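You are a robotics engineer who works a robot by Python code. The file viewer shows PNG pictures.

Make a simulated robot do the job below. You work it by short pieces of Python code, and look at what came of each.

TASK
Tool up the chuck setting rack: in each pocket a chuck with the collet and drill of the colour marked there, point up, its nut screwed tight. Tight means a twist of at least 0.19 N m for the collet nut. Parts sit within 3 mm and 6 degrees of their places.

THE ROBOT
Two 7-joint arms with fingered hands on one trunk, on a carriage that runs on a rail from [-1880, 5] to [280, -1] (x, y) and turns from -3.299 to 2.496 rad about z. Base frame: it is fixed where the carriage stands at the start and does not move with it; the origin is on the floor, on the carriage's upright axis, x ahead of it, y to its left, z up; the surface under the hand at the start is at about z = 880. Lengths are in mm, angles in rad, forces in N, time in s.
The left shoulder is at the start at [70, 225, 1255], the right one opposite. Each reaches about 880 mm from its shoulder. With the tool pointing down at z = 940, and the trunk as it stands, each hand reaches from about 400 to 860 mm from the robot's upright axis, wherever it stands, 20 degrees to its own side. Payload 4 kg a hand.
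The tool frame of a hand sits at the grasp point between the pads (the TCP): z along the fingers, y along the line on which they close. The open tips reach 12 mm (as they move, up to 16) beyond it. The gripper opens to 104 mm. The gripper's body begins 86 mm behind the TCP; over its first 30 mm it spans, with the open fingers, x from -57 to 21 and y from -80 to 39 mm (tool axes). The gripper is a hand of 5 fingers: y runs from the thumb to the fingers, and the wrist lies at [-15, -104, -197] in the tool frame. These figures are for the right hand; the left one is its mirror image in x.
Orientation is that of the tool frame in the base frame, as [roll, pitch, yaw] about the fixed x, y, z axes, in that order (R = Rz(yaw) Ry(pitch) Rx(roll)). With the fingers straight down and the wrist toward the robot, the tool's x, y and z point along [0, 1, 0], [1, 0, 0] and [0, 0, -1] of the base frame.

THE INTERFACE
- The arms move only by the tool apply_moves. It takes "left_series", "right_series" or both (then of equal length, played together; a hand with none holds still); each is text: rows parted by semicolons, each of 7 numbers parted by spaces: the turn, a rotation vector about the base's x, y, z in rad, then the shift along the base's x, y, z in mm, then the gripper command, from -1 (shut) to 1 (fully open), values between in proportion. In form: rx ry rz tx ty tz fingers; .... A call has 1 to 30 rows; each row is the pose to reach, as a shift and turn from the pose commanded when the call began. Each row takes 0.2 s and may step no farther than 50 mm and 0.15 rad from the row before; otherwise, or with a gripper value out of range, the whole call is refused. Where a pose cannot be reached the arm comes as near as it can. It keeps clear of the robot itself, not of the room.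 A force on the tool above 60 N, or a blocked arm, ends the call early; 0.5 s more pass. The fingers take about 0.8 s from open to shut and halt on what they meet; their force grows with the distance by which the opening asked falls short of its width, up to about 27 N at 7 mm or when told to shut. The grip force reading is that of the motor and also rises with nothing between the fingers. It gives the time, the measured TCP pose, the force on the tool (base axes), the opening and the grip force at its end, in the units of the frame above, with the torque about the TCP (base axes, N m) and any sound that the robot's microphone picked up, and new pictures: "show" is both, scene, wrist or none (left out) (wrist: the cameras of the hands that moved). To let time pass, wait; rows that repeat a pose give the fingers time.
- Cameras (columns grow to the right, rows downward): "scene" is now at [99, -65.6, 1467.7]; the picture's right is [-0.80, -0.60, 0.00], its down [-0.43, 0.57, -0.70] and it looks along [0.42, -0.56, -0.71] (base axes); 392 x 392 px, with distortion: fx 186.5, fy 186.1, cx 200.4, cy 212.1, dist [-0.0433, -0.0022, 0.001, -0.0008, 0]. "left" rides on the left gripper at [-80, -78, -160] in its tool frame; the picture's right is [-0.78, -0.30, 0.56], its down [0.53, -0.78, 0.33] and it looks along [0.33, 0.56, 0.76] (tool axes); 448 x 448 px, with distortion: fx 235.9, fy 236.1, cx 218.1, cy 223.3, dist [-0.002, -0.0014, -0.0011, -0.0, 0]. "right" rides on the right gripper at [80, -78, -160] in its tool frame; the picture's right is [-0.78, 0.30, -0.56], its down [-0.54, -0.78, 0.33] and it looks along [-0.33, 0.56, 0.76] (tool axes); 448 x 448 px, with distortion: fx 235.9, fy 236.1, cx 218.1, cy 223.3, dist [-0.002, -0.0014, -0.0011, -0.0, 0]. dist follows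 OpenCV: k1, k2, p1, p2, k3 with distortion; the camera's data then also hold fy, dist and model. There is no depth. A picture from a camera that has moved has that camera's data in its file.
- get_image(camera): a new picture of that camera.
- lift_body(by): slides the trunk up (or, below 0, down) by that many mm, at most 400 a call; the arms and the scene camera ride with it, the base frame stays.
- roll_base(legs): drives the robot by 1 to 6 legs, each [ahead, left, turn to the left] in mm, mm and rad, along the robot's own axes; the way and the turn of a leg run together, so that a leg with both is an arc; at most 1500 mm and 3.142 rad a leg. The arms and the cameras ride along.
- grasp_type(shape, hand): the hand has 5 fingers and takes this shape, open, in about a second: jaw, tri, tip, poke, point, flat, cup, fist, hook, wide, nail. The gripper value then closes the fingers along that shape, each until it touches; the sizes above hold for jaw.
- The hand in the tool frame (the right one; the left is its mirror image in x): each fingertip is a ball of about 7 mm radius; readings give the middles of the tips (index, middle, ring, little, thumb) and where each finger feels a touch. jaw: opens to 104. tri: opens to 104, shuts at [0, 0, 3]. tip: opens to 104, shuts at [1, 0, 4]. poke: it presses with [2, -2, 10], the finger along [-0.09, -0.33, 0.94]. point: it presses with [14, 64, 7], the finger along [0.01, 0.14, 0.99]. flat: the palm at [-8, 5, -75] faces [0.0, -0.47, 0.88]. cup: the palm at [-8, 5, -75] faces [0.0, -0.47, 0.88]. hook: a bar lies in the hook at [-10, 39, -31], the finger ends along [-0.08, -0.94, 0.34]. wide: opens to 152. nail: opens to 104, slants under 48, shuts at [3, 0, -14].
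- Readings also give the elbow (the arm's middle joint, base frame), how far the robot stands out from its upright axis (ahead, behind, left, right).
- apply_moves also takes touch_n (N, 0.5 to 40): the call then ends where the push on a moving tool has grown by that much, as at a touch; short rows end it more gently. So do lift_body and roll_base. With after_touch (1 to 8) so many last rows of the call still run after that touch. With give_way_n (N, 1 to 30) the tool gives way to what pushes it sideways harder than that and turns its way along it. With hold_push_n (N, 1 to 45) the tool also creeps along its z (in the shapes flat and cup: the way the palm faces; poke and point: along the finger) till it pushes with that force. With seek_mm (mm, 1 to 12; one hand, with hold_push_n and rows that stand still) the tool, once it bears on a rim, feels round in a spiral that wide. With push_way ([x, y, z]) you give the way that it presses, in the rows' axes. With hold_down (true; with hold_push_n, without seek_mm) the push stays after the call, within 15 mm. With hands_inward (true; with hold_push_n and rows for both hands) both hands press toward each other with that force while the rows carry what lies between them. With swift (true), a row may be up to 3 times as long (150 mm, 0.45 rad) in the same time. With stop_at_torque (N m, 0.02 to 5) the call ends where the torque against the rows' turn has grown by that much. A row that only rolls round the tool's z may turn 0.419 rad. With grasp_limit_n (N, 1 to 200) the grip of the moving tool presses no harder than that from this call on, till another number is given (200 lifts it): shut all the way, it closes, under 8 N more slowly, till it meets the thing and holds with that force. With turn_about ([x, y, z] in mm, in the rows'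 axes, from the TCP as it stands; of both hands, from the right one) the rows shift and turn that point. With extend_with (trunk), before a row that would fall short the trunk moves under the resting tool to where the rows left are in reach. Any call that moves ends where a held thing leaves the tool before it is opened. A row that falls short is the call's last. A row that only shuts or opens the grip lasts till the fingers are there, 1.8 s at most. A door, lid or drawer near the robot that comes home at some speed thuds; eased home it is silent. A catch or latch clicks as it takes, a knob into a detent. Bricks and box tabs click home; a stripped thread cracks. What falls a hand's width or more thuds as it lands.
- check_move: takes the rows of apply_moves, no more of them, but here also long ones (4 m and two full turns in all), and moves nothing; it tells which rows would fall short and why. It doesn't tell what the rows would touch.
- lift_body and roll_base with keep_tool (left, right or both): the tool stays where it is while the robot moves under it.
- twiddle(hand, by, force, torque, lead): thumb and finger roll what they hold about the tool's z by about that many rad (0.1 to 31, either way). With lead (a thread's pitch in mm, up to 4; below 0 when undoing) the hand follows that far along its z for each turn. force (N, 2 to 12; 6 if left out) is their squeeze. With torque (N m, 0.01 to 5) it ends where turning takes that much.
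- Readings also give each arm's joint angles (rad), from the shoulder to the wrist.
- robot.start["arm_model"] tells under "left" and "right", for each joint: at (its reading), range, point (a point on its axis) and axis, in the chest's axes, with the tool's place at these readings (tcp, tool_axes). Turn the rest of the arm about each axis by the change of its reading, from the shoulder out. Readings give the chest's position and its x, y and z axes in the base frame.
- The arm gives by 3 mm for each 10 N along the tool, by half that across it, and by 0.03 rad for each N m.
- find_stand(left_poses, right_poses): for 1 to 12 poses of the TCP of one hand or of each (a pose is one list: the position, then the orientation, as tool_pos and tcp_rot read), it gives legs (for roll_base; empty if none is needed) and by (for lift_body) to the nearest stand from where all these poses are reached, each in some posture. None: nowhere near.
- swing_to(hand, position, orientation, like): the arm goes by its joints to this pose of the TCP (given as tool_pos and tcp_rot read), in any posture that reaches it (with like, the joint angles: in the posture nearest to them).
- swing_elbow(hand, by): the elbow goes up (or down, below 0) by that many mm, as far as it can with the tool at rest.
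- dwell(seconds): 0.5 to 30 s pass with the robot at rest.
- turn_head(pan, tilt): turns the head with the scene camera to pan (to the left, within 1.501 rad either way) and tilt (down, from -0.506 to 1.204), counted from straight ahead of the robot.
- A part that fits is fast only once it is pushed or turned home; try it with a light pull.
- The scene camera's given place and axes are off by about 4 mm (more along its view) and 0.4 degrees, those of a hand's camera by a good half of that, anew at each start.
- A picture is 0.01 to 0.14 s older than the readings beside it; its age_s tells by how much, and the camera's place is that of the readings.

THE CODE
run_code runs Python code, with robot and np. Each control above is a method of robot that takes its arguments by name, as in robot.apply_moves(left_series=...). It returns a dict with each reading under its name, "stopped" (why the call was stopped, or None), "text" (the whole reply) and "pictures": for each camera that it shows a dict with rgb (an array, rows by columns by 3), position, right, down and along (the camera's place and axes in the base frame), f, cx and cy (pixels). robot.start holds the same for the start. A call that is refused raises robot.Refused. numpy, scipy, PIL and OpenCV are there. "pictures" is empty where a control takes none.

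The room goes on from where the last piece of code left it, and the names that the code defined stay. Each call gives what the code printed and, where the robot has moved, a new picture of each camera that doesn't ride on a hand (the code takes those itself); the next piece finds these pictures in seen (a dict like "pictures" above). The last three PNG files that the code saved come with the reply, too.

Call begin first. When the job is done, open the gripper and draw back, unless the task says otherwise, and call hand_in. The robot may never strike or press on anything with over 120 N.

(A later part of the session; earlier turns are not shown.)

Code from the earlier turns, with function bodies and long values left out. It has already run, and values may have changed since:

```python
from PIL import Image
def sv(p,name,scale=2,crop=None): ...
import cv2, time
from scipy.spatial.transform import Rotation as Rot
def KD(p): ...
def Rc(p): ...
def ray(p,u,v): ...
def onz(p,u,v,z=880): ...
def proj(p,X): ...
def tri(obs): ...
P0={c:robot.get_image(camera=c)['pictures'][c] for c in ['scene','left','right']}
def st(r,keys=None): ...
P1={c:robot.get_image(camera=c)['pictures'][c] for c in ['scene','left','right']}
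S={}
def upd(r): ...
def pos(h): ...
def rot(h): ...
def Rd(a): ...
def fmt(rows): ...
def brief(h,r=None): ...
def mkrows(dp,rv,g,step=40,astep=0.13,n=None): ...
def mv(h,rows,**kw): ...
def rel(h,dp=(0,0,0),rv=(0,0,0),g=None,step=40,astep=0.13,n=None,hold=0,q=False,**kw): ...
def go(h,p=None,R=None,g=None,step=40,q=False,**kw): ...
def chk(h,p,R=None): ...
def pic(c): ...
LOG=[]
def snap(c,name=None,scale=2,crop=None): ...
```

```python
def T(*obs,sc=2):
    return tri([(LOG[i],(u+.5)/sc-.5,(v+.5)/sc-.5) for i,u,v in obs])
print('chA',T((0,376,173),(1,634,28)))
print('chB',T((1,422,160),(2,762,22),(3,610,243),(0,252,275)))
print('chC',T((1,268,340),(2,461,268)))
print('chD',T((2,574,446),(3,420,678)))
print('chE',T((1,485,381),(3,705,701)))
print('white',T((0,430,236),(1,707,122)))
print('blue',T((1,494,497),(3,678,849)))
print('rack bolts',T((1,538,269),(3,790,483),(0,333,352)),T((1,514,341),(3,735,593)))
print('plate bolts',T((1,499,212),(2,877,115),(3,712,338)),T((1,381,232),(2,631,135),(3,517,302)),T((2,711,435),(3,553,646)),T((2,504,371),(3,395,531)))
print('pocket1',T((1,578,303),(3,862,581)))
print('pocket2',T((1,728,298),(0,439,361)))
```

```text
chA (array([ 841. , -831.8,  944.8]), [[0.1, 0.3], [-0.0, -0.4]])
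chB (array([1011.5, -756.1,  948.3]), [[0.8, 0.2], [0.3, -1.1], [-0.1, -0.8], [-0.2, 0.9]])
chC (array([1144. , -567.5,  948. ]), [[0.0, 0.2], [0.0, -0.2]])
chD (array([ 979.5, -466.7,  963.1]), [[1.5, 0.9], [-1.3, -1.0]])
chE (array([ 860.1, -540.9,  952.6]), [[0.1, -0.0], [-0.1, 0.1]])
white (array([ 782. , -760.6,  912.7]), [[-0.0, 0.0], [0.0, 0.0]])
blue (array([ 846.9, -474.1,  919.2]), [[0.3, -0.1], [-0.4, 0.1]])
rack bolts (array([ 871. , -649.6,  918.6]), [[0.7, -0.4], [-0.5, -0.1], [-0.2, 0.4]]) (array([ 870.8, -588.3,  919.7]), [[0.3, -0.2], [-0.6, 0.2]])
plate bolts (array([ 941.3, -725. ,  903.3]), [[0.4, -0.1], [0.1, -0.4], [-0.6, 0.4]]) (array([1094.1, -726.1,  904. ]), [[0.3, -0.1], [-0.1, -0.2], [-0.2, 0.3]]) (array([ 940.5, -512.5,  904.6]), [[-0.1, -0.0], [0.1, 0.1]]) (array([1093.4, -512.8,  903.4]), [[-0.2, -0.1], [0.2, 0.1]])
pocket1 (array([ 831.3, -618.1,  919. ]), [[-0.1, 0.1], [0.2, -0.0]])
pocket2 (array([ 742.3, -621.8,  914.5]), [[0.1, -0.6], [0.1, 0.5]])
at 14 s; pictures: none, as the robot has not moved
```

```python
go('left',[820,-520,1060],Rd(-0.9))
snap('left')
go('left',[850,-380,1120],Rd(-0.9))
snap('left')
print(chk('right',[100,-600,1080],Rd(-1.3)))
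go('right',[60,-600,1100],Rd(-1.3))
snap('right','a.png')
print(chk('right',[330,-600,1110],Rd(-1.57)))
go('right',[330,-600,1110],Rd(-1.57))
snap('right','b.png')
sv(LOG[4],'c.png')
```

```text
[left] t=15.9 pos=[818.8, -518.0, 1061.9] rot=[-3.139, -0.005, 0.675] F=[-1.0, 0.2, 0.5] T=[-0.01, -0.01, -0.01] w=103.7 gf=0.0 stop=None {}
pic 4 left [ 707.1 -510.5 1220.3]
[left] t=17.3 pos=[849.2, -382.3, 1118.5] rot=[3.139, 0.001, 0.665] F=[-0.4, -0.4, -0.1] T=[0.02, -0.02, 0.03] w=103.7 gf=0.1 stop=None {}
pic 5 left [ 737.6 -371.6 1276.8]
every row is in reach
right fingertips at the last pose, as now bent (base frame): [[121.0, -654.0, 1077.0], [105.0, -659.0, 1076.0], [88.0, -664.0, 1080.0], [73.0, -666.0, 1099.0], [84.0, -543.0, 1078.0]]
[right] t=18.3 pos=[58.8, -598.6, 1101.0] rot=[-3.139, -0.002, 0.276] F=[0.1, -0.1, 0.0] T=[-0.01, -0.01, -0.01] w=103.7 gf=0.1 stop=None {}
pic 6 right [ 114.4 -504.4 1259.5]
every row is in reach
right fingertips at the last pose, as now bent (base frame): [[336.0, -659.0, 1106.0], [319.0, -660.0, 1105.0], [302.0, -660.0, 1109.0], [287.0, -658.0, 1128.0], [331.0, -542.0, 1107.0]]
[right] t=20.2 pos=[331.4, -600.2, 1110.0] rot=[3.14, 0.002, -0.009] F=[0.8, -0.5, -0.1] T=[-0.02, 0.04, 0.01] w=103.7 gf=0.1 stop=None {}
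pic 7 right [ 412.  -522.4 1268.4]
at 20 s; pictures: scene, a.png, b.png, c.png
```

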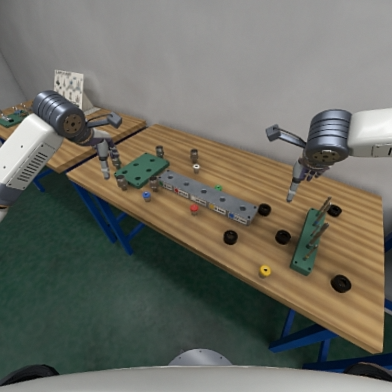

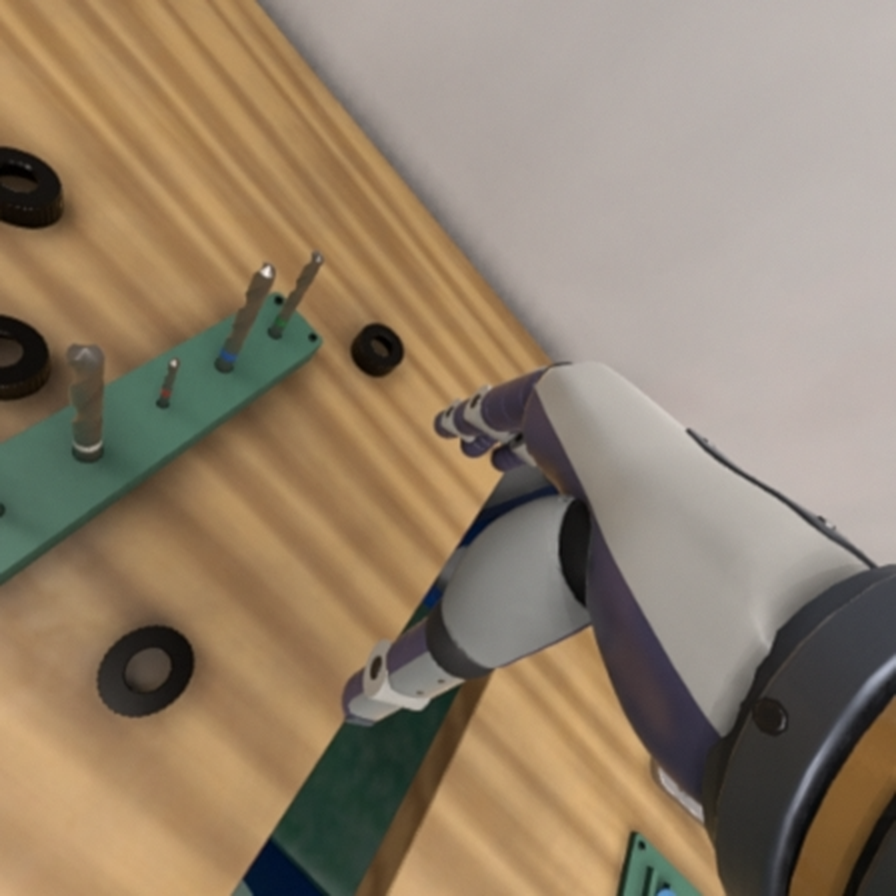

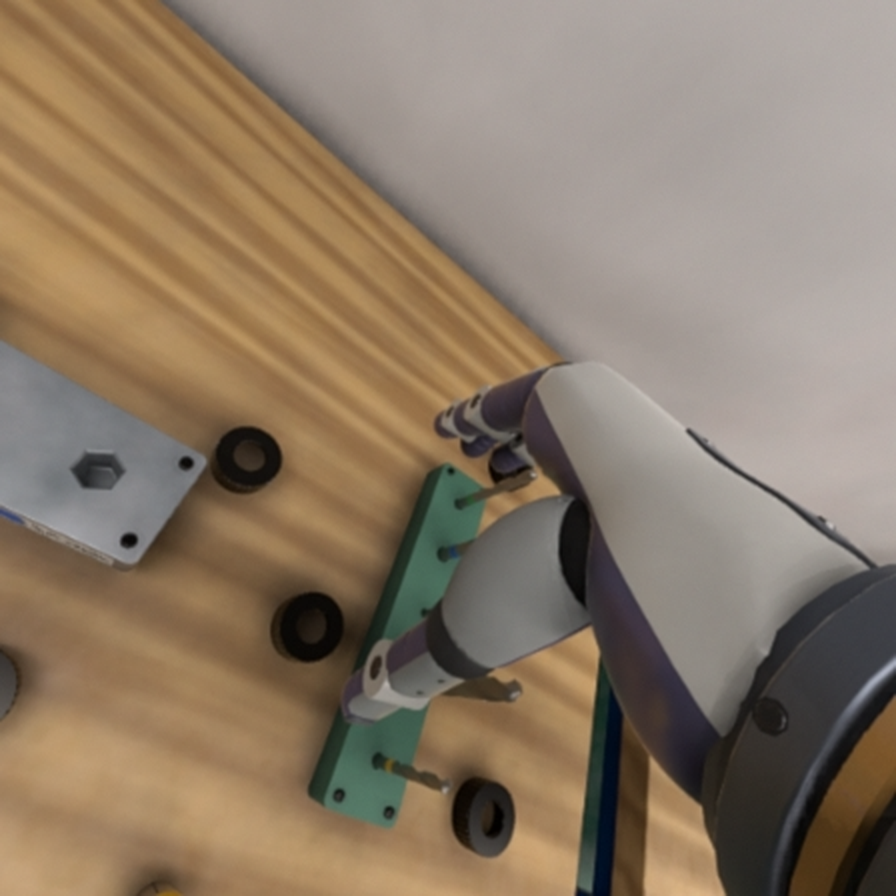

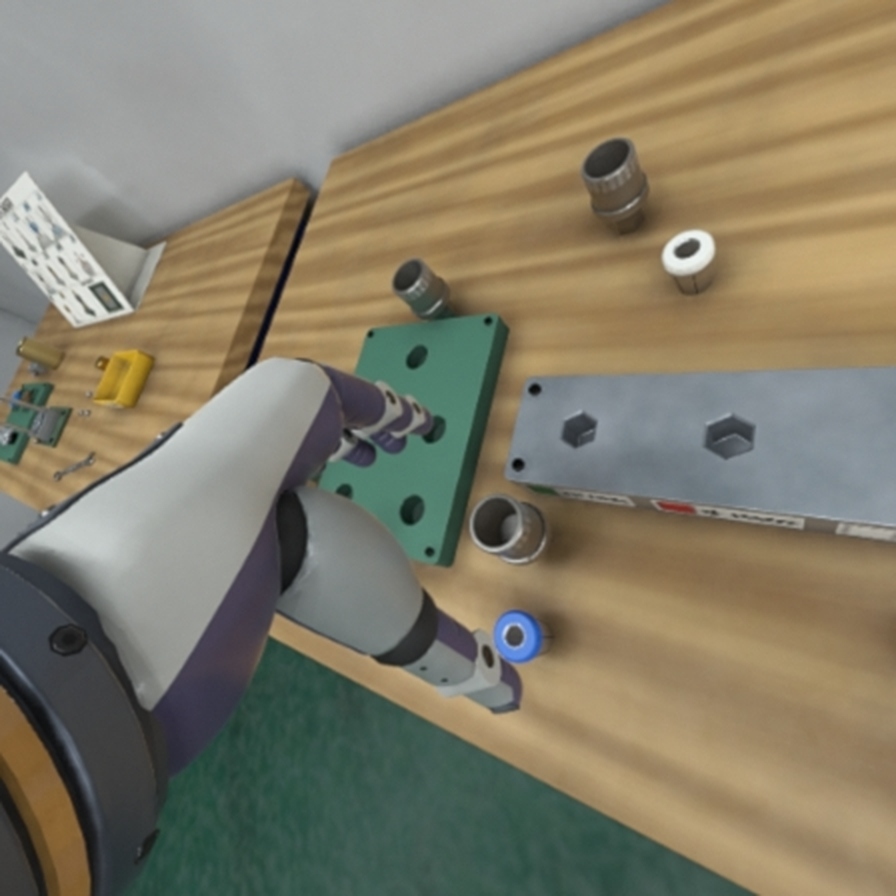

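```python
def tilt(R,ax,a): # rotate about a tool axis
    v=np.zeros(3); v['xyz'.index(ax)]=a
    return R*Rot.from_rotvec(v)
for p_,R_ in [([420,-600,1080],Rd(-1.2)),([380,-560,1080],Rd(-0.6)),([330,-520,1100],Rd(-1.0)),([120,-560,1100],Rd(-1.0)),([200,-600,1120],tilt(Rd(-1.5),'y',0.4)),([420,-560,1080],tilt(Rd(-1.3),'y',0.45))]:
    t=chk('right',p_,R_)
    if t.startswith('every'):
        go('right',p_,R_); snap('right')
    else: print(t)
def sheet(ids,name,sc=1.0,cols=3):
    ims=[cv2.resize(np.asarray(LOG[i]['rgb']).astype(np.uint8),None,fx=sc,fy=sc,interpolation=cv2.INTER_CUBIC) for i in ids]
    while len(ims)%cols: ims.append(np.zeros_like(ims[0]))
    Image.fromarray(np.vstack([np.hstack(ims[i:i+cols]) for i in range(0,len(ims),cols)])).save(name)
sheet(range(8,len(LOG)),'a.png')
```

```text
[right] t=21.3 pos=[420.8, -601.0, 1078.5] rot=[3.139, 0.005, 0.378] F=[1.1, 0.3, -0.3] T=[-0.01, 0.02, 0.0] w=103.7 gf=0.1 stop=None {}
pic 8 right [ 465.6 -498.2 1236.4]
[right] t=22.9 pos=[378.5, -560.7, 1081.2] rot=[3.14, -0.002, 0.966] F=[-0.5, 0.5, -0.1] T=[0.0, 0.02, 0.0] w=103.7 gf=0.2 stop=None {}
pic 9 right [ 357.8 -448.6 1239.9]
[right] t=24.1 pos=[329.3, -519.7, 1099.4] rot=[3.139, -0.001, 0.565] F=[-0.9, 0.0, -0.8] T=[0.0, 0.01, -0.03] w=103.7 gf=0.0 stop=None {}
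pic 10 right [ 354.  -410.8 1258.9]
[right] t=25.9 pos=[120.6, -560.3, 1099.1] rot=[-3.14, -0.01, 0.579] F=[0.0, 0.1, 0.3] T=[0.01, 0.0, 0.0] w=103.7 gf=0.0 stop=None {}
pic 11 right [ 141.8 -452.  1260.4]
[right] t=27.3 pos=[199.0, -600.2, 1120.7] rot=[-3.14, -0.388, 0.071] F=[1.0, -0.2, -0.4] T=[-0.01, 0.0, 0.01] w=103.7 gf=0.0 stop=None {}
pic 12 right [ 207.  -520.8 1299.4]
[right] t=29.0 pos=[420.1, -558.1, 1080.4] rot=[3.139, -0.455, 0.271] F=[-0.4, -0.1, 0.3] T=[-0.02, -0.01, 0.01] w=103.7 gf=0.1 stop=None {}
pic 13 right [ 400.6 -481.7 1259.5]
at 29 s; pictures: scene, a.png
```

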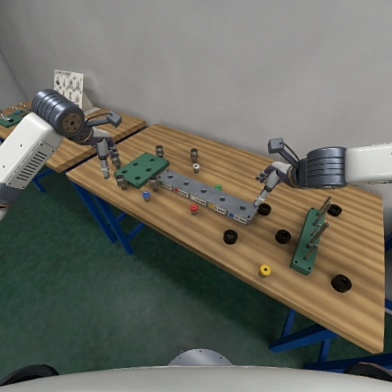

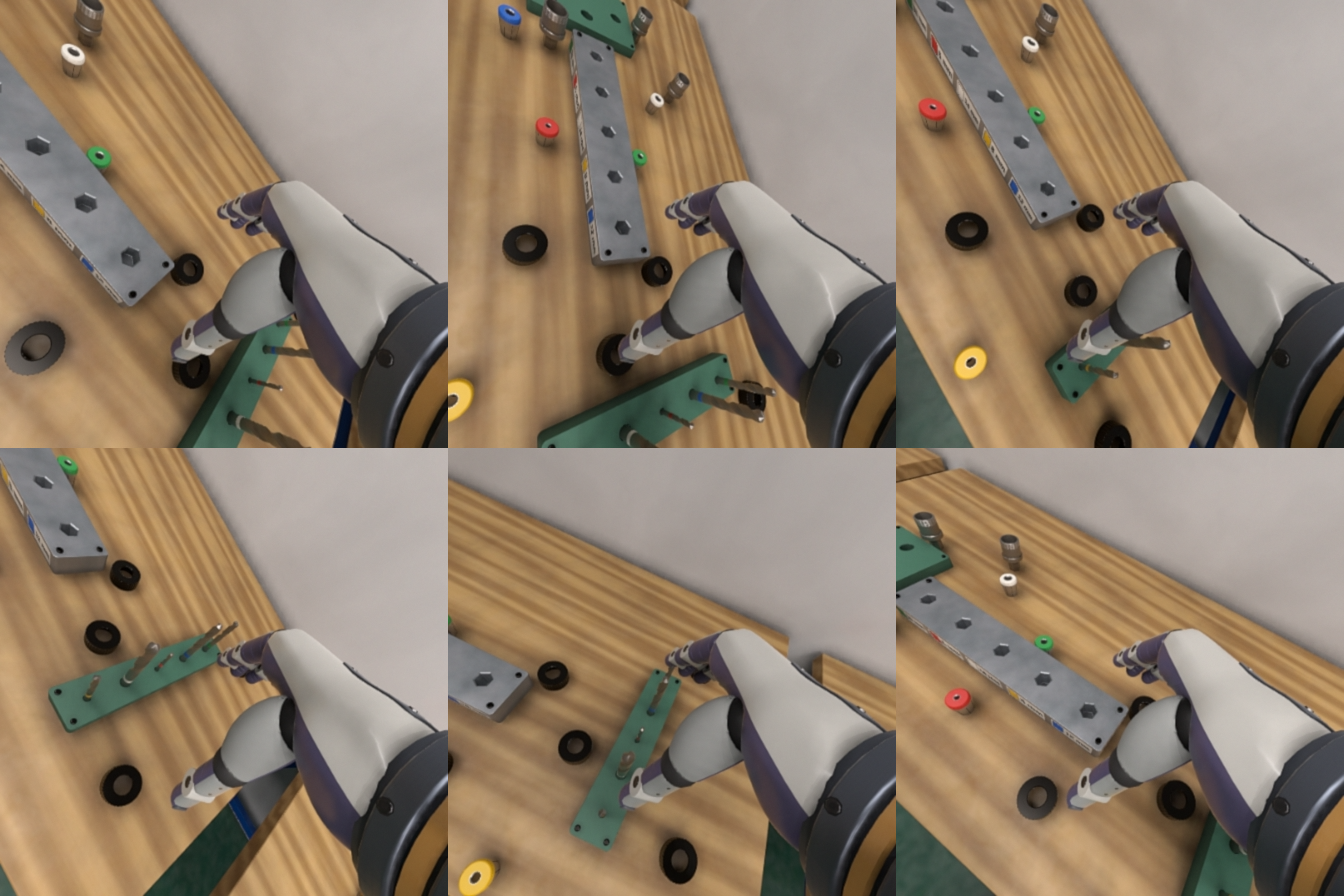

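```python
go('right',[200,-520,1150],Rd(-1.3))
n0=len(LOG)
for p_,R_ in [([800,-520,1080],Rd(-1.5)),([720,-560,1060],Rd(-1.9)),([620,-580,1050],Rd(-1.3)),([560,-560,1050],Rd(-0.7)),([750,-560,1060],tilt(Rd(-0.9),'y',-0.4)),([900,-560,1060],tilt(Rd(-1.3),'y',-0.4))]:
    t=chk('left',p_,R_)
    if t.startswith('every'):
        go('left',p_,R_); snap('left')
    else: print(t)
sheet(range(n0,len(LOG)),'a.png')
```

```text
[right] t=30.9 pos=[202.2, -521.1, 1150.3] rot=[-3.14, -0.001, 0.271] F=[0.5, 0.1, 0.1] T=[-0.02, -0.02, 0.02] w=103.7 gf=0.0 stop=None {}
[left] t=32.6 pos=[800.7, -517.0, 1081.3] rot=[-3.141, -0.002, 0.073] F=[0.4, -0.5, -0.9] T=[-0.03, -0.01, 0.04] w=103.7 gf=0.1 stop=None {}
pic 14 left [ 712.9 -447.6 1240. ]
[left] t=33.8 pos=[720.0, -562.9, 1059.5] rot=[3.141, -0.001, -0.331] F=[-0.2, 0.0, 0.1] T=[-0.02, 0.02, 0.01] w=103.7 gf=0.0 stop=None {}
pic 15 left [ 668.4 -464.7 1219.2]
[left] t=35.8 pos=[620.2, -579.4, 1050.1] rot=[3.141, 0.0, 0.268] F=[0.5, 1.2, 1.0] T=[0.0, 0.0, 0.0] w=103.7 gf=0.0 stop=None {}
pic 16 left [ 521.6 -527.5 1208.4]
[left] t=37.4 pos=[559.9, -561.0, 1049.9] rot=[-3.14, 0.001, 0.877] F=[0.2, -0.3, -0.4] T=[0.01, 0.0, 0.01] w=103.7 gf=0.1 stop=None {}
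pic 17 left [ 448.2 -572.7 1209. ]
[left] t=38.8 pos=[750.4, -558.6, 1058.8] rot=[3.139, 0.405, 0.667] F=[-0.4, 0.3, 0.1] T=[0.01, 0.0, -0.01] w=103.7 gf=0.0 stop=None {}
pic 18 left [ 692.3 -506.7 1236. ]
left hand would fall short: row 4 (row 4: the arm is stretched; short by 17.0 mm and 0.052 rad; no clear posture reaches the last pose from here; it does with the tool turned by [-0.227, -0.454, 0.14] rad about the base axes; with extend_with the robot looks for a place from which the rows are in reach)
left fingertips at the last pose, as now bent (base frame): [[908.0, -618.0, 1061.0], [923.0, -615.0, 1053.0], [940.0, -611.0, 1050.0], [960.0, -603.0, 1062.0], [883.0, -504.0, 1059.0]]
at 39 s; pictures: scene, a.png
```

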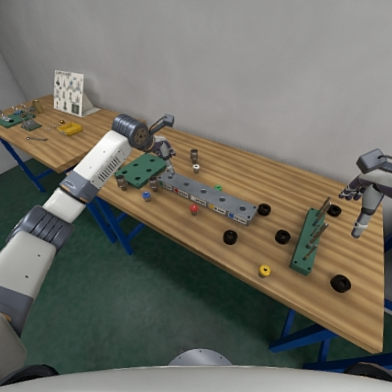

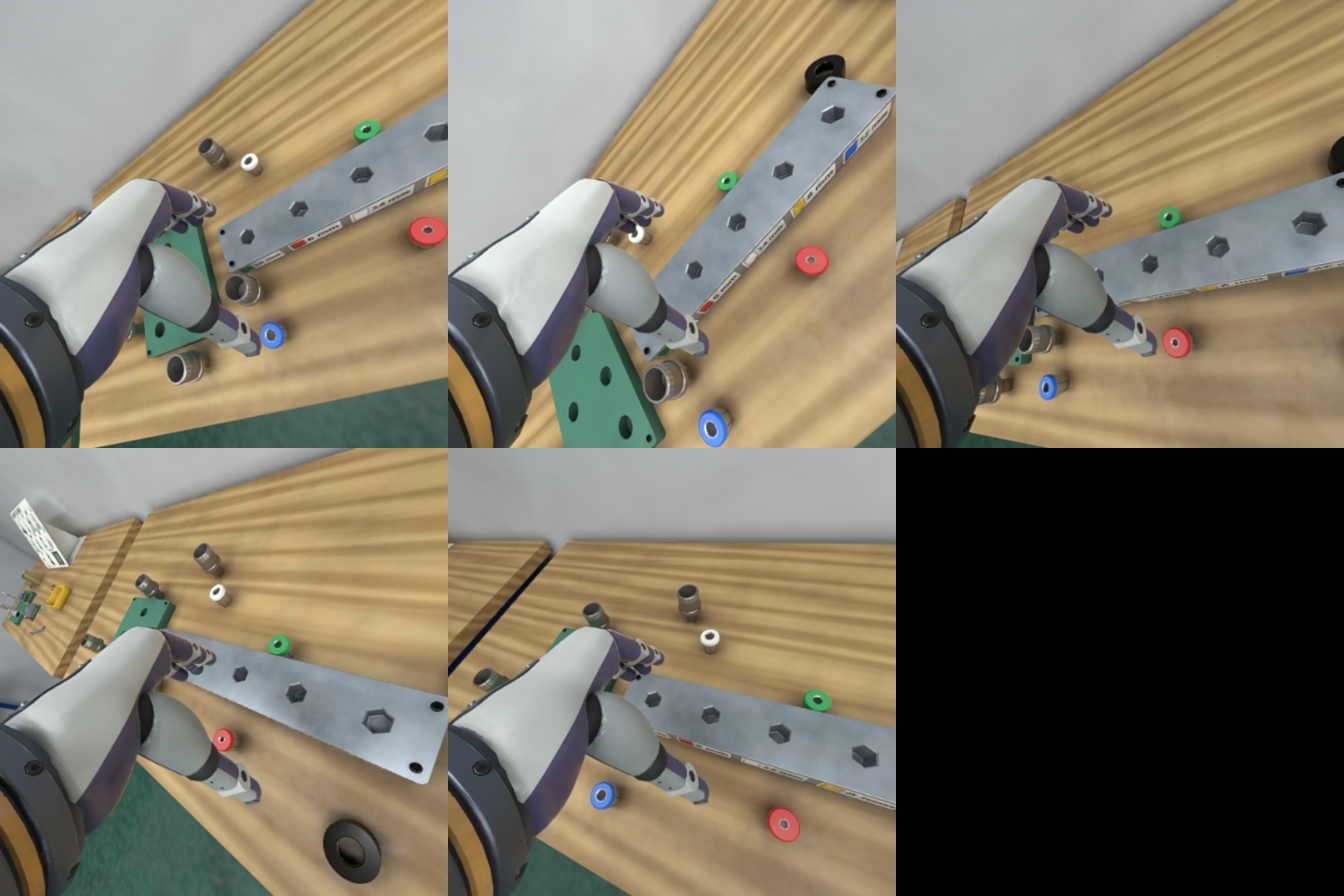

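```python
from scipy.optimize import least_squares
from scipy import ndimage as ndi
for c in ['left','right']:
    p=P1[c]; p['cam']=c; LOG.append(p)
p=P0['right']; p['cam']='right'; LOG.append(p)
print(T((7,186,463),(19+1,128,195),(21,418,590)),T((7,129,540),(20,53,196),(21,370,563)))
print(T((7,339,795),(20,44,432),(21,156,768)),T((7,388,812),(20,70,480),(21,117,842)))
print(T((7,451,470),(6,278,300),(21,454,861)),T((6,312,337),(20,352,382)))
```

```text
(array([ 428.6, -645.2,  915.2]), [[0.8, 1.5], [1.0, 0.7], [0.7, -1.5]]) (array([ 429.2, -584.5,  914.9]), [[1.0, 1.4], [1.1, 0.9], [0.7, -1.5]])
(array([ 227.3, -496.1,  908.3]), [[1.5, 0.2], [0.2, 1.0], [1.4, -2.6]]) (array([ 185.3, -496. ,  908.3]), [[1.8, -0.1], [0.2, 0.9], [1.3, -3.5]])
(array([ 227.6, -769.2,  911.7]), [[0.6, 0.5], [0.4, 0.7], [0.6, -1.8]]) (array([ 190.7, -783. ,  892.3]), [[-0.2, 0.5], [0.2, -0.3]])
at 39 s; pictures: none, as the robot has not moved
```

```python
B0={'r1':[871,-649.6,918],'r2':[870.8,-588.3,918],'r3':[428.6,-645.2,916],'r4':[429.2,-584.5,916],
'p1':[941.3,-725,904],'p2':[1094.1,-726.1,904],'p3':[940.5,-512.5,904],'p4':[1093.4,-512.8,904],
's1':[227.3,-496.1,909],'s2':[185.3,-496,909],'s3':[227.6,-769.2,910],'s4':[186,-769,910]}
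def gray(p): return cv2.cvtColor(np.asarray(p['rgb']).astype(np.uint8),cv2.COLOR_RGB2GRAY).astype(float)
def blob(p,X,rad=4.5):
    X=np.array(X,float)
    if (X-p['position'])@p['along']<50: return None
    uv=proj(p,X); rp=rad*p['f']/((X-p['position'])@p['along'])
    w=int(rp+6)
    u0,v0=int(round(uv[0])),int(round(uv[1]))
    if u0-w<0 or v0-w<0 or u0+w>447 or v0+w>447: return None
    g=gray(p)[v0-w:v0+w+1,u0-w:u0+w+1]
    bg=np.median(g); mn=g.min()
    if mn>0.45*bg: return None
    lab,n=ndi.label(g<(bg+mn)/2)
    best=None
    for i in range(1,n+1):
        m=ndi.binary_fill_holes(lab==i)
        if m[0].any() or m[-1].any() or m[:,0].any() or m[:,-1].any(): continue
        a=m.sum()
        if not(0.3*np.pi*rp**2<a<1.8*np.pi*rp**2): continue
        m2=ndi.binary_dilation(m)
        W=np.clip((bg*0.85-g)/(bg*0.85-(mn+0.25*(bg-mn))),0,1)*m2
        W[ndi.binary_erosion(m)]=1
        c=np.array(ndi.center_of_mass(W))[::-1]+[u0-w,v0-w]
        if best is None or np.linalg.norm(c-uv)<np.linalg.norm(best-uv): best=c
    return best
OBS=[]
for i,p in enumerate(LOG):
    for k,X in B0.items():
        c=blob(p,X)
        if c is not None: OBS.append((i,k,c))
print(len(OBS))
def corr(p,d):
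    q=dict(p); R=Rc(p); q['position']=np.array(p['position'])+R@d[:3]
    R2=R@Rot.from_rotvec(d[3:]).as_matrix()
    q['right'],q['down'],q['along']=R2.T; return q
def BA(OBS,B0):
    keys=sorted(set(o[1] for o in OBS)); ids=sorted(set(o[0] for o in OBS))
    def un(x): return {'left':x[:6],'right':x[6:12]},{k:x[12+3*j:15+3*j] for j,k in enumerate(keys)},{i:x[12+3*len(keys)+6*j:18+3*len(keys)+6*j] for j,i in enumerate(ids)}
    def res(x,raw=False):
        cal,pts,e=un(x); Q={i:corr(LOG[i],cal[LOG[i]['cam']]+e[i]) for i in ids}
        r=np.array([proj(Q[i],pts[k])-c for i,k,c in OBS])
        if raw: return r
        s=np.array([2.5,2.5,2.5,.005,.005,.005]); s2=np.array([.5,.5,.5,.002,.002,.002])
        return np.concatenate([r.ravel()/0.25,x[:6]/s,x[6:12]/s]+[e[i]/s2 for i in ids])
    x0=np.concatenate([np.zeros(12)]+[B0[k] for k in keys]+[np.zeros(6*len(ids))])
    so=least_squares(res,x0,loss='soft_l1',f_scale=2,x_scale='jac')
    sd=np.sqrt(np.diag(np.linalg.pinv(so.jac.T@so.jac)))
    return un(so.x),res(so.x,True),sd
(cal,pts,e),rr,sd=BA(OBS,B0)
np.set_printoptions(precision=4,suppress=True)
print(cal,sd[:12]); 
np.set_printoptions(precision=2,suppress=True)
for k in pts: print(k,pts[k],sum(o[1]==k for o in OBS))
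print(np.sqrt((rr**2).mean()),[(o[0],o[1],r_) for o,r_ in zip(OBS,rr) if np.abs(r_).max()>0.6])
for i in e: print(i,e[i][:3],e[i][3:]*1000)
```

```text
86
{'left': array([ 0.8093,  1.4862, -2.9627, -0.0004,  0.0014,  0.0018]), 'right': array([ 1.0322,  0.0491,  1.3721,  0.005 ,  0.0065, -0.0029])} [1.0923 1.0838 1.2537 0.0021 0.002  0.0016 0.977  0.8482 1.2046 0.0019 0.0021 0.0016]
p1 [ 937.7  -723.92  905.19] 10
p2 [1090.58 -724.8   904.39] 8
p3 [ 937.43 -511.63  905.51] 6
p4 [1090.56 -512.07  904.54] 3
r1 [ 867.36 -647.72  921.1 ] 9
r2 [ 867.52 -587.62  920.79] 8
r3 [ 428.42 -647.18  920.2 ] 11
r4 [ 428.36 -587.1   919.97] 10
s1 [ 228.24 -500.71  911.69] 6
s2 [ 186.22 -500.65  911.59] 6
s3 [ 227.73 -773.42  912.18] 6
s4 [ 185.94 -773.15  912.63] 3
0.08087034638797463 []
0 [-0.12  0.06 -0.01] [-0.68 -1.22 -0.5 ]
1 [ 0.17 -0.37 -0.1 ] [ 1.49  1.49 -0.35]
2 [-0.13 -0.12 -0.12] [ 0.6   0.03 -1.02]
3 [-0.01  0.01  0.5 ] [-0.17 -0.13 -0.73]
4 [-0.    0.15 -0.09] [-0.24 -0.23  0.2 ]
5 [-0.01  0.29 -0.08] [-1.31 -0.07  0.78]
6 [-0.07  0.02 -0.01] [-0.09 -0.5  -0.16]
7 [-0.21  0.04  0.18] [ 2.17 -2.   -4.12]
8 [0.19 0.07 0.01] [-0.47  1.2  -0.09]
9 [ 0.47  0.43 -0.31] [0.08 2.28 0.45]
10 [-0.14  0.06 -0.36] [-0.74 -1.29 -0.09]
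11 [-0.33 -0.25 -0.11] [ 0.02 -1.44  2.43]
12 [0.2  0.05 0.41] [ 0.31  0.97 -1.47]
13 [-0.29 -0.34  0.47] [0.54 0.5  0.42]
14 [ 0.06 -0.04 -0.01] [0.16 0.21 0.73]
15 [ 0.2  -0.14  0.39] [1.56 1.31 0.36]
16 [-0.11  0.01 -0.05] [-0.24 -0.91  0.42]
17 [0.02 0.1  0.03] [-0.69  0.15  0.12]
18 [-0.18  0.06 -0.07] [-0.37 -1.89 -0.46]
19 [ 0.14  0.04 -0.44] [-0.06  1.48  0.71]
20 [ 0.01 -0.09 -0.35] [ 0.81 -0.49  1.96]
21 [0.23 0.03 0.14] [-1.83  1.82 -0.55]
at 39 s; pictures: none, as the robot has not moved
```

```python
CAL=dict(cal); CAL['scene']=np.zeros(6); EPS=dict(e); BOLT=dict(pts)
def C(i):
    if isinstance(i,dict): return corr(i,CAL[i['cam']])
    i=i%len(LOG)
    return corr(LOG[i],CAL[LOG[i]['cam']]+EPS.get(i,np.zeros(6)))
def T(*obs,sc=2):
    return tri([(C(i),(u+.5)/sc-.5,(v+.5)/sc-.5) for i,u,v in obs])
def projn(p,X):
    X=np.asarray(X,float); Xc=(X-np.array(p['position']))@Rc(p)
    x=Xc[...,0]/Xc[...,2]; y=Xc[...,1]/Xc[...,2]; k1,k2,p1,p2,k3=p['dist']; r2=x*x+y*y
    f=1+k1*r2+k2*r2*r2+k3*r2**3
    xd=x*f+2*p1*x*y+p2*(r2+2*x*x); yd=y*f+p1*(r2+2*y*y)+2*p2*x*y
    return np.stack([p['f']*xd+p['cx'],p['fy']*yd+p['cy']],-1)
def ortho(i,c,half=30,ppm=6,grid=10,ex=(1,0,0),ey=(0,1,0),circles=()):
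    p=C(i); n=int(2*half*ppm); a=(np.arange(n)+.5)/ppm-half
    ex=np.array(ex,float);ey=np.array(ey,float)
    X=np.array(c,float)+a[None,:,None]*ex-a[:,None,None]*ey
    uv=projn(p,X).astype(np.float32)
    im=cv2.remap(np.asarray(p['rgb']).astype(np.uint8),uv[...,0],uv[...,1],cv2.INTER_CUBIC)
    if grid:
        for gx in np.arange(-int(half/grid)*grid,half+.1,grid):
            for gy in np.arange(-int(half/grid)*grid,half+.1,grid):
                cv2.circle(im,(int((gx+half)*ppm),int((half-gy)*ppm)),2 if(gx or gy) else 3,(255,0,255) if(gx or gy) else (0,255,255),-1)
    for r_ in circles: cv2.circle(im,(n//2,n//2),int(r_*ppm),(0,255,0),1,cv2.LINE_AA)
    cv2.putText(im,str(i if not isinstance(i,dict) else ''),(4,16),0,0.55,(255,255,0),1)
    return im
def tile(ims,name,cols=4):
    ims=list(ims)
    while len(ims)%cols: ims.append(np.zeros_like(ims[0]))
    Image.fromarray(np.vstack([np.hstack(ims[i:i+cols]) for i in range(0,len(ims),cols)])).save(name)
PK={k:np.array([647.9+90*(2-j),-617.4-0.11*(2-j),920.]) for j,k in enumerate(['green','red','white','yellow','blue'])}
tile([ortho(i,PK[k],20,8) for i,k in [(3,'green'),(4,'green'),(4,'red'),(1,'red'),(18,'white'),(16,'white'),(16,'yellow'),(17,'yellow'),(7,'blue'),(8,'blue'),(13,'blue'),(15,'blue')]],'a.png')
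```

```text
at 39 s; pictures: a.png
```

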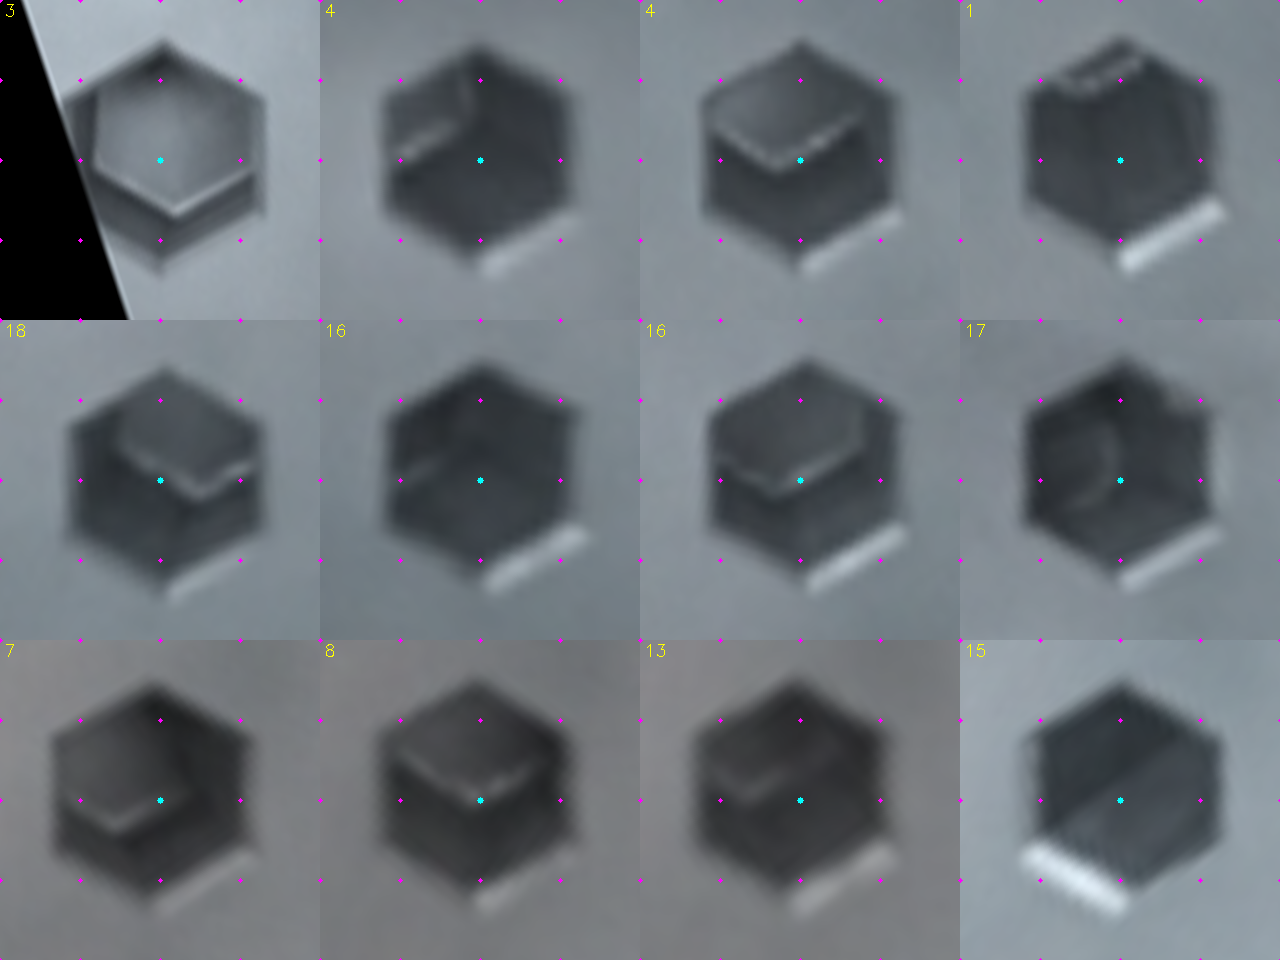

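```python
CH={'A':T((0,376,173),(1,634,28),(4,609,158))[0],'B':T((1,422,160),(2,762,22),(3,610,243),(4,409,274))[0],'C':T((1,268,340),(2,461,268))[0],
'D':T((2,574,446),(14,2*181,2*369))[0],'E':T((1,485,381),(3,705,701),(4,496,523),(14,2*237,2*288))[0]}
print(CH)
def views(X,cams=('left','right'),m=15,n=4,maxd=700):
    out=[]
    for i,p in enumerate(LOG):
        if p['cam'] not in cams: continue
        d=(X-p['position']); 
        if d@p['along']<50: continue
        uv=proj(p,X)
        if m<uv[0]<448-m and m<uv[1]<448-m: out.append((np.linalg.norm(d),i))
    return [i for d,i in sorted(out)[:n] if d<maxd]
ims=[]
for k in 'EDAB':
    for i in views(CH[k],n=5,maxd=1000): ims.append(ortho(i,CH[k],26,5,circles=(15,18)))
tile(ims,'a.png',5)
```

```text
{'A': array([ 832.61, -822.33,  950.65]), 'B': array([1006.97, -753.54,  950.45]), 'C': array([1143.27, -568.32,  946.85]), 'D': array([ 991.64, -469.43,  935.77]), 'E': array([ 856.76, -539.28,  951.99])}
at 39 s; pictures: a.png
```

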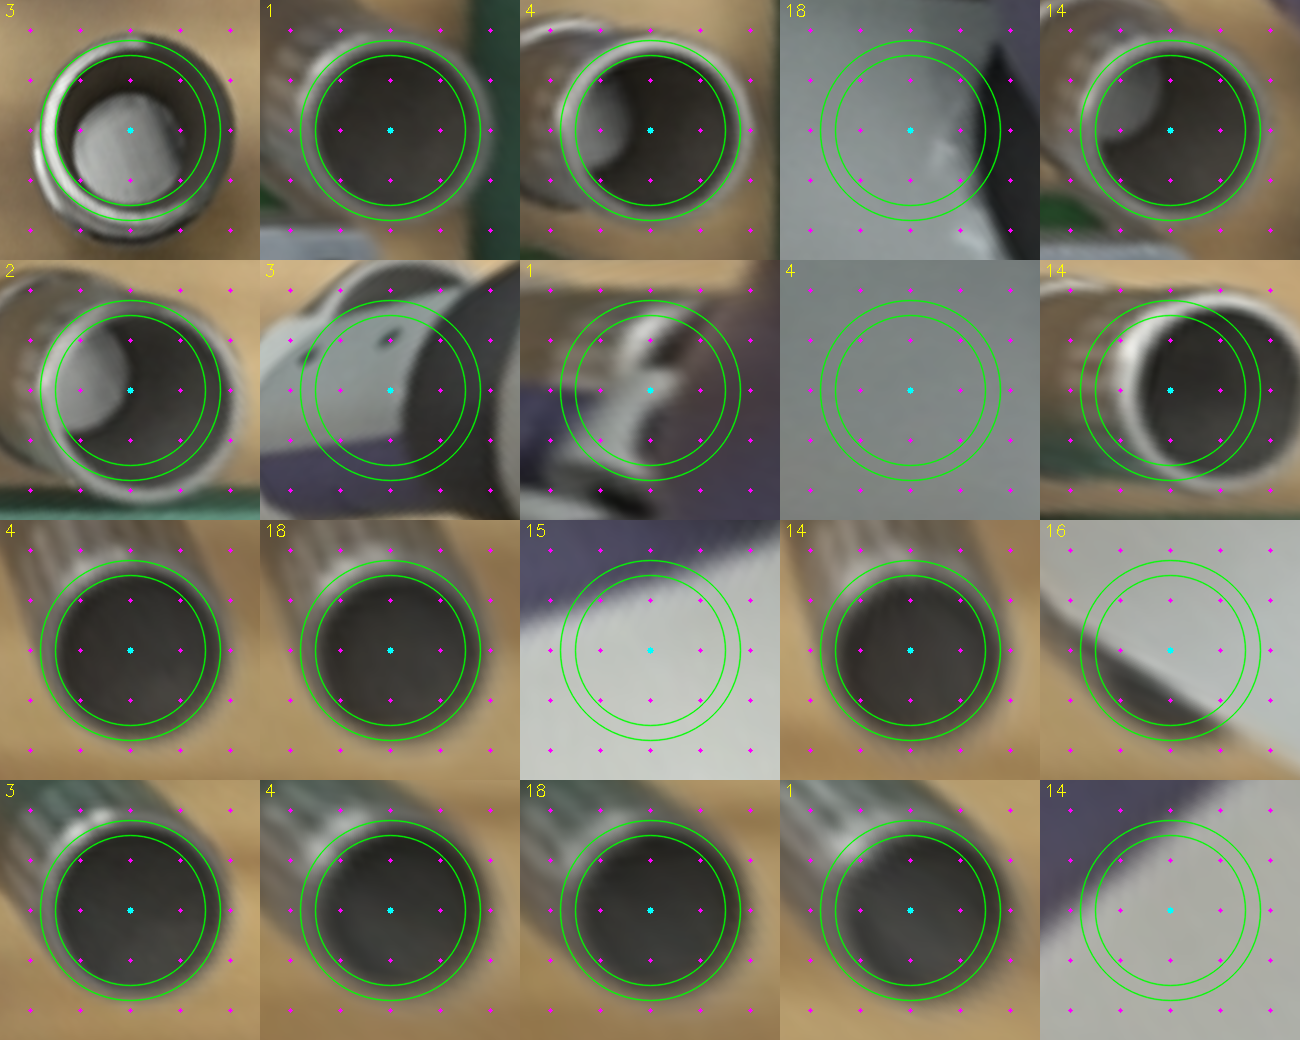

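```python
def samp(p,X,img=None):
    uv=projn(p,X).astype(np.float32)
    img=np.asarray(p['rgb']).astype(np.float32) if img is None else img.astype(np.float32)
    return cv2.remap(img,uv[...,0],uv[...,1],cv2.INTER_CUBIC,borderMode=cv2.BORDER_REPLICATE)
def ringfit(i,c,r0,sign=1,w=4,img=None,fixr=False,ex=np.array([1.,0,0]),ey=np.array([0,1.,0]),it=3,arc=None):
    # sign=+1: brighter outside
    p=C(i); c=np.array(c,float); r=r0
    th=np.linspace(0,2*np.pi,72,endpoint=False) if arc is None else np.linspace(arc[0],arc[1],60)
    g=gray(p) if img is None else img
    for k in range(it):
        rs=np.arange(r-w,r+w,0.1)
        D=np.cos(th)[:,None]*ex+np.sin(th)[:,None]*ey
        I=samp(p,c+rs[None,:,None]*D[:,None,:],g)
        dI=sign*ndi.gaussian_filter1d(I,4,axis=1,order=1,mode='nearest')
        j=dI.argmax(1); s=dI.max(1); ok=(j>2)&(j<len(rs)-3)&(s>0.25*np.median(s))
        if ok.sum()<10: return c,r,9,0
        P=rs[j][:,None]*np.c_[np.cos(th),np.sin(th)]
        f=lambda x:np.linalg.norm(P[ok]-x[:2],axis=1)-(r0 if fixr else x[2])
        so=least_squares(f,[0,0,r],loss='cauchy',f_scale=0.3)
        c=c+so.x[0]*ex+so.x[1]*ey; r=r0 if fixr else so.x[2]; w=max(2,w*0.6)
    return c,round(float(r),2),round(float(np.median(np.abs(so.fun))),2),int((np.abs(so.fun)<0.5).sum())
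def multi(ids,c,r0,sign=1,w=4,imgf=None,show=True):
    c=np.array(c,float)
    for it in range(2):
        obs=[];out=[]
        for i in ids:
            o=ringfit(i,c,r0,sign,w,None if imgf is None else imgf(C(i))); out.append((i if not isinstance(i,dict) else '',)+o)
            if o[3]>25: obs.append((C(i),*proj(C(i),o[0])))
        if len(obs)>1: c,res=tri(obs)
    if show:
        for o in out: print('   ',o)
    return c
for k,ids in dict(E=[3,1,4,14,15],A=[1,4,18,14,8,17],B=[3,2,4,1,18],C=[2,1,18],D=[2,14]).items():
    c0=CH[k].copy()
    if k=='D': c0=onz(C(2),574/2,446/2,951)
    if k=='C': c0=onz(C(2),461/2,268/2,951)
    print(k,multi(ids,c0,16))
def side(i,c,half=45,ppm=5,grid=10):
    p=C(i); d=np.array(c)-p['position']; d[2]=0; d/=np.linalg.norm(d)
    return ortho(i,c,half,ppm,grid,ex=(d[1],-d[0],0),ey=(0,0,1))
tile([side(1,[832.6,-822.3,920]),side(9,[856.8,-539.3,920]),side(8,[832.6,-822.3,920]),side(1,[779,-758,920]),side(9,[844,-474,920]),side(9,[640,-522,920])],'a.png',3)
```

```text
(3, array([ 858.32, -539.44,  951.65]), 16.44, 0.06, 45)
    (1, array([ 858.28, -539.14,  951.65]), 16.25, 0.11, 61)
    (4, array([ 858.38, -539.61,  951.65]), 16.23, 0.1, 71)
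    (14, array([ 858.5 , -539.51,  951.65]), 16.26, 0.11, 63)
    (15, array([ 858.61, -539.57,  951.65]), 16.34, 0.1, 69)
E [ 858.39 -539.43  951.67]
    (1, array([ 833.88, -821.8 ,  952.12]), 16.66, 0.43, 41)
    (4, array([ 833.82, -821.64,  952.12]), 16.68, 0.28, 50)
    (18, array([ 833.7 , -821.95,  952.12]), 16.49, 0.44, 39)
    (14, array([ 833.6 , -822.29,  952.12]), 16.58, 0.45, 39)
    (8, array([ 832.52, -820.34,  952.12]), 16.43, 0.66, 25)
    (17, array([ 833.78, -821.88,  952.12]), 16.88, 0.44, 37)
A [ 833.66 -821.73  952.28]
    (3, array([1008.04, -752.48,  951.87]), 16.58, 0.29, 50)
    (2, array([1007.95, -752.25,  951.87]), 16.58, 0.24, 45)
    (4, array([1008.33, -752.1 ,  951.87]), 16.66, 0.42, 43)
    (1, array([1008.37, -752.57,  951.87]), 16.5, 0.47, 39)
    (18, array([1007.59, -752.9 ,  951.87]), 16.81, 0.43, 42)
B [1008.11 -752.55  951.77]
    (2, array([1139.18, -565.47,  951.39]), 16.83, 0.47, 40)
    (1, array([1140.43, -565.33,  951.39]), 16.93, 0.45, 38)
    (18, array([1139.78, -566.14,  951.39]), 16.75, 0.4, 42)
C [1139.54 -565.59  951.5 ]
    (2, array([ 986.06, -468.5 ,  952.54]), 16.35, 0.1, 69)
    (14, array([ 986.02, -468.53,  952.54]), 16.1, 0.11, 70)
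D [ 986.09 -468.52  952.49]
at 39 s; pictures: a.png
```

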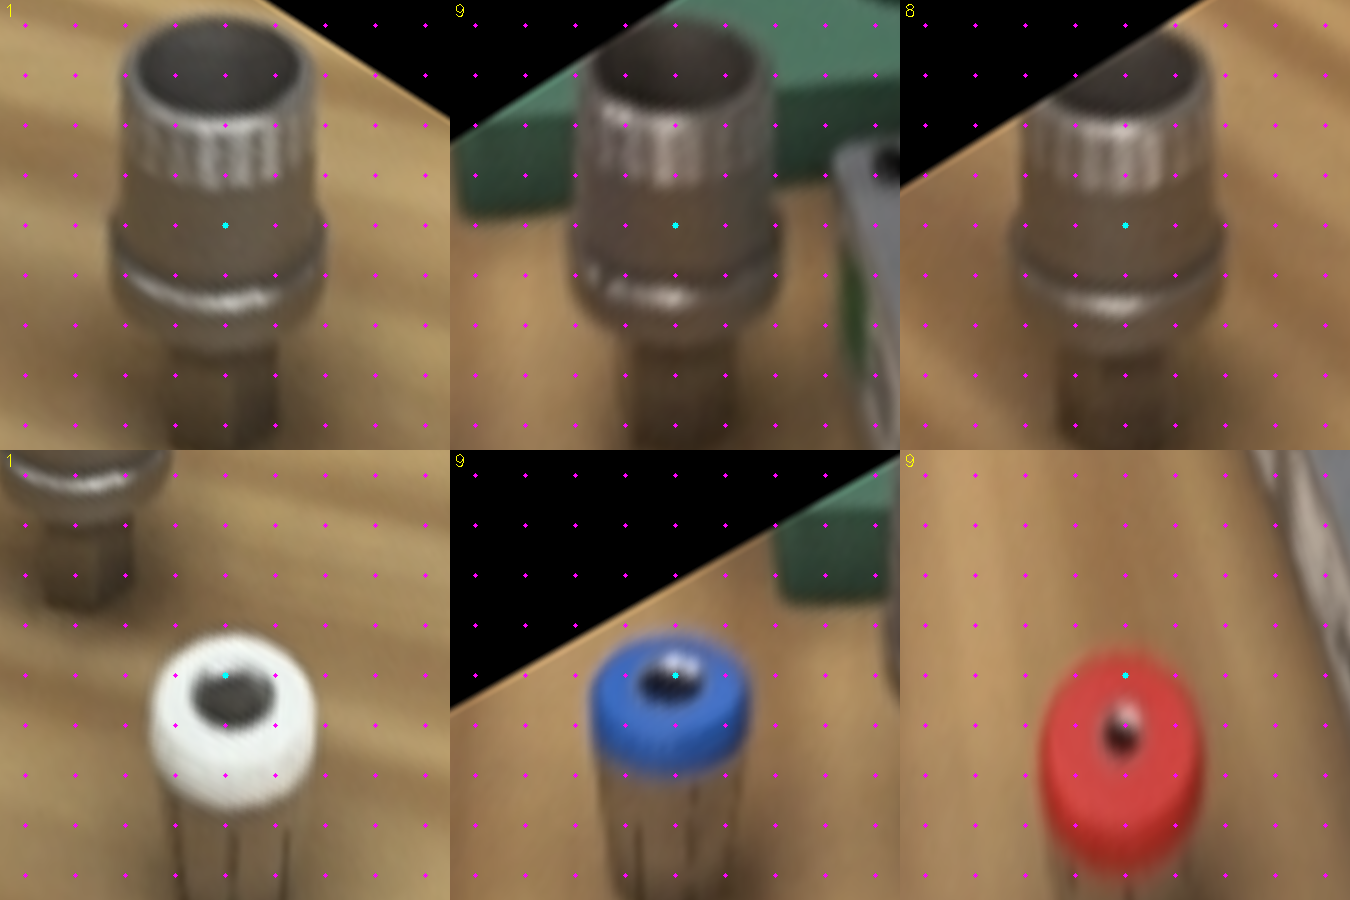

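```python
CH={'E':np.array([858.4,-539.4,952]),'A':np.array([833.7,-821.8,952]),'B':np.array([1008.1,-752.5,952]),'C':np.array([1139.5,-565.6,952]),'D':np.array([986.1,-468.5,952])}
def hs(p): return cv2.cvtColor(np.asarray(p['rgb']).astype(np.uint8),cv2.COLOR_RGB2LAB).astype(float)
CO={'white':T((0,430,236),(1,707,122),(4,688,248),(8,2*73,2*52))[0],'blue':T((1,494,497),(3,678,849),(4,514,636))[0],
'red':T((0,558,484),(19,555,556),(14,2*427,2*230),(15,2*(811-448),2*260))[0],'green':T((0,613,257),(19,590,406),(14,2*367,2*129),(8,2*99,2*156))[0],
'yellow':T((21,115,616),(10,2*(970-896),2*362),(12,2*(477-448),2*(876-448)))[0]}
print(CO)
ims=[]
for k,ids in dict(white=[1,4,18,8],blue=[3,4,14,15],red=[0,15,16,18],green=[0,14,16,8],yellow=[21,10,12,9]).items():
    for i in ids: ims.append(ortho(i,CO[k],22,5,circles=(16.5,)))
tile(ims,'a.png',4)
NU={1:T((19,782,626),(8,2*36,2*346),(9,2*(526-448),2*243),(17,2*351,2*(848-448)))[0],
2:T((7,250,459),(20,180,238),(12,2*(553-448),2*(674-448)),(8,2*188,2*268))[0],
3:T((7,311,626),(20,132,344),(12,2*(575-448),2*(745-448)),(10,2*(1081-896),2*290))[0],
4:T((6,380,348),(20,404,403),(9,2*(753-448),2*396))[0],
5:T((6,147,670),(20,156,589),(7,490,818),(12,2*(680-448),2*(860-448)))[0]}
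print(NU)
ims=[]
for k,ids in {1:[19,8,9,17],2:[7,20,12,8],3:[7,20,12,10],4:[6,20,9,11],5:[6,20,7,12]}.items():
    for i in ids: ims.append(ortho(i,NU[k],36,3.3,circles=(13,26,)))
tile(ims,'b.png',4)
```

```text
{'white': array([ 775.64, -753.57,  918.62]), 'blue': array([ 843.74, -472.99,  920.11]), 'red': array([ 631.3 , -519.41,  916.16]), 'green': array([ 607.81, -675.22,  918.38]), 'yellow': array([ 303.83, -421.05,  912.46])}
{1: array([ 453.32, -487.05,  896.55]), 2: array([ 395.2 , -684.02,  896.33]), 3: array([ 291.63, -591.71,  896.2 ]), 4: array([ 143.54, -842.78,  892.57]), 5: array([  82.58, -517.22,  899.12])}
at 39 s; pictures: a.png, b.png
```

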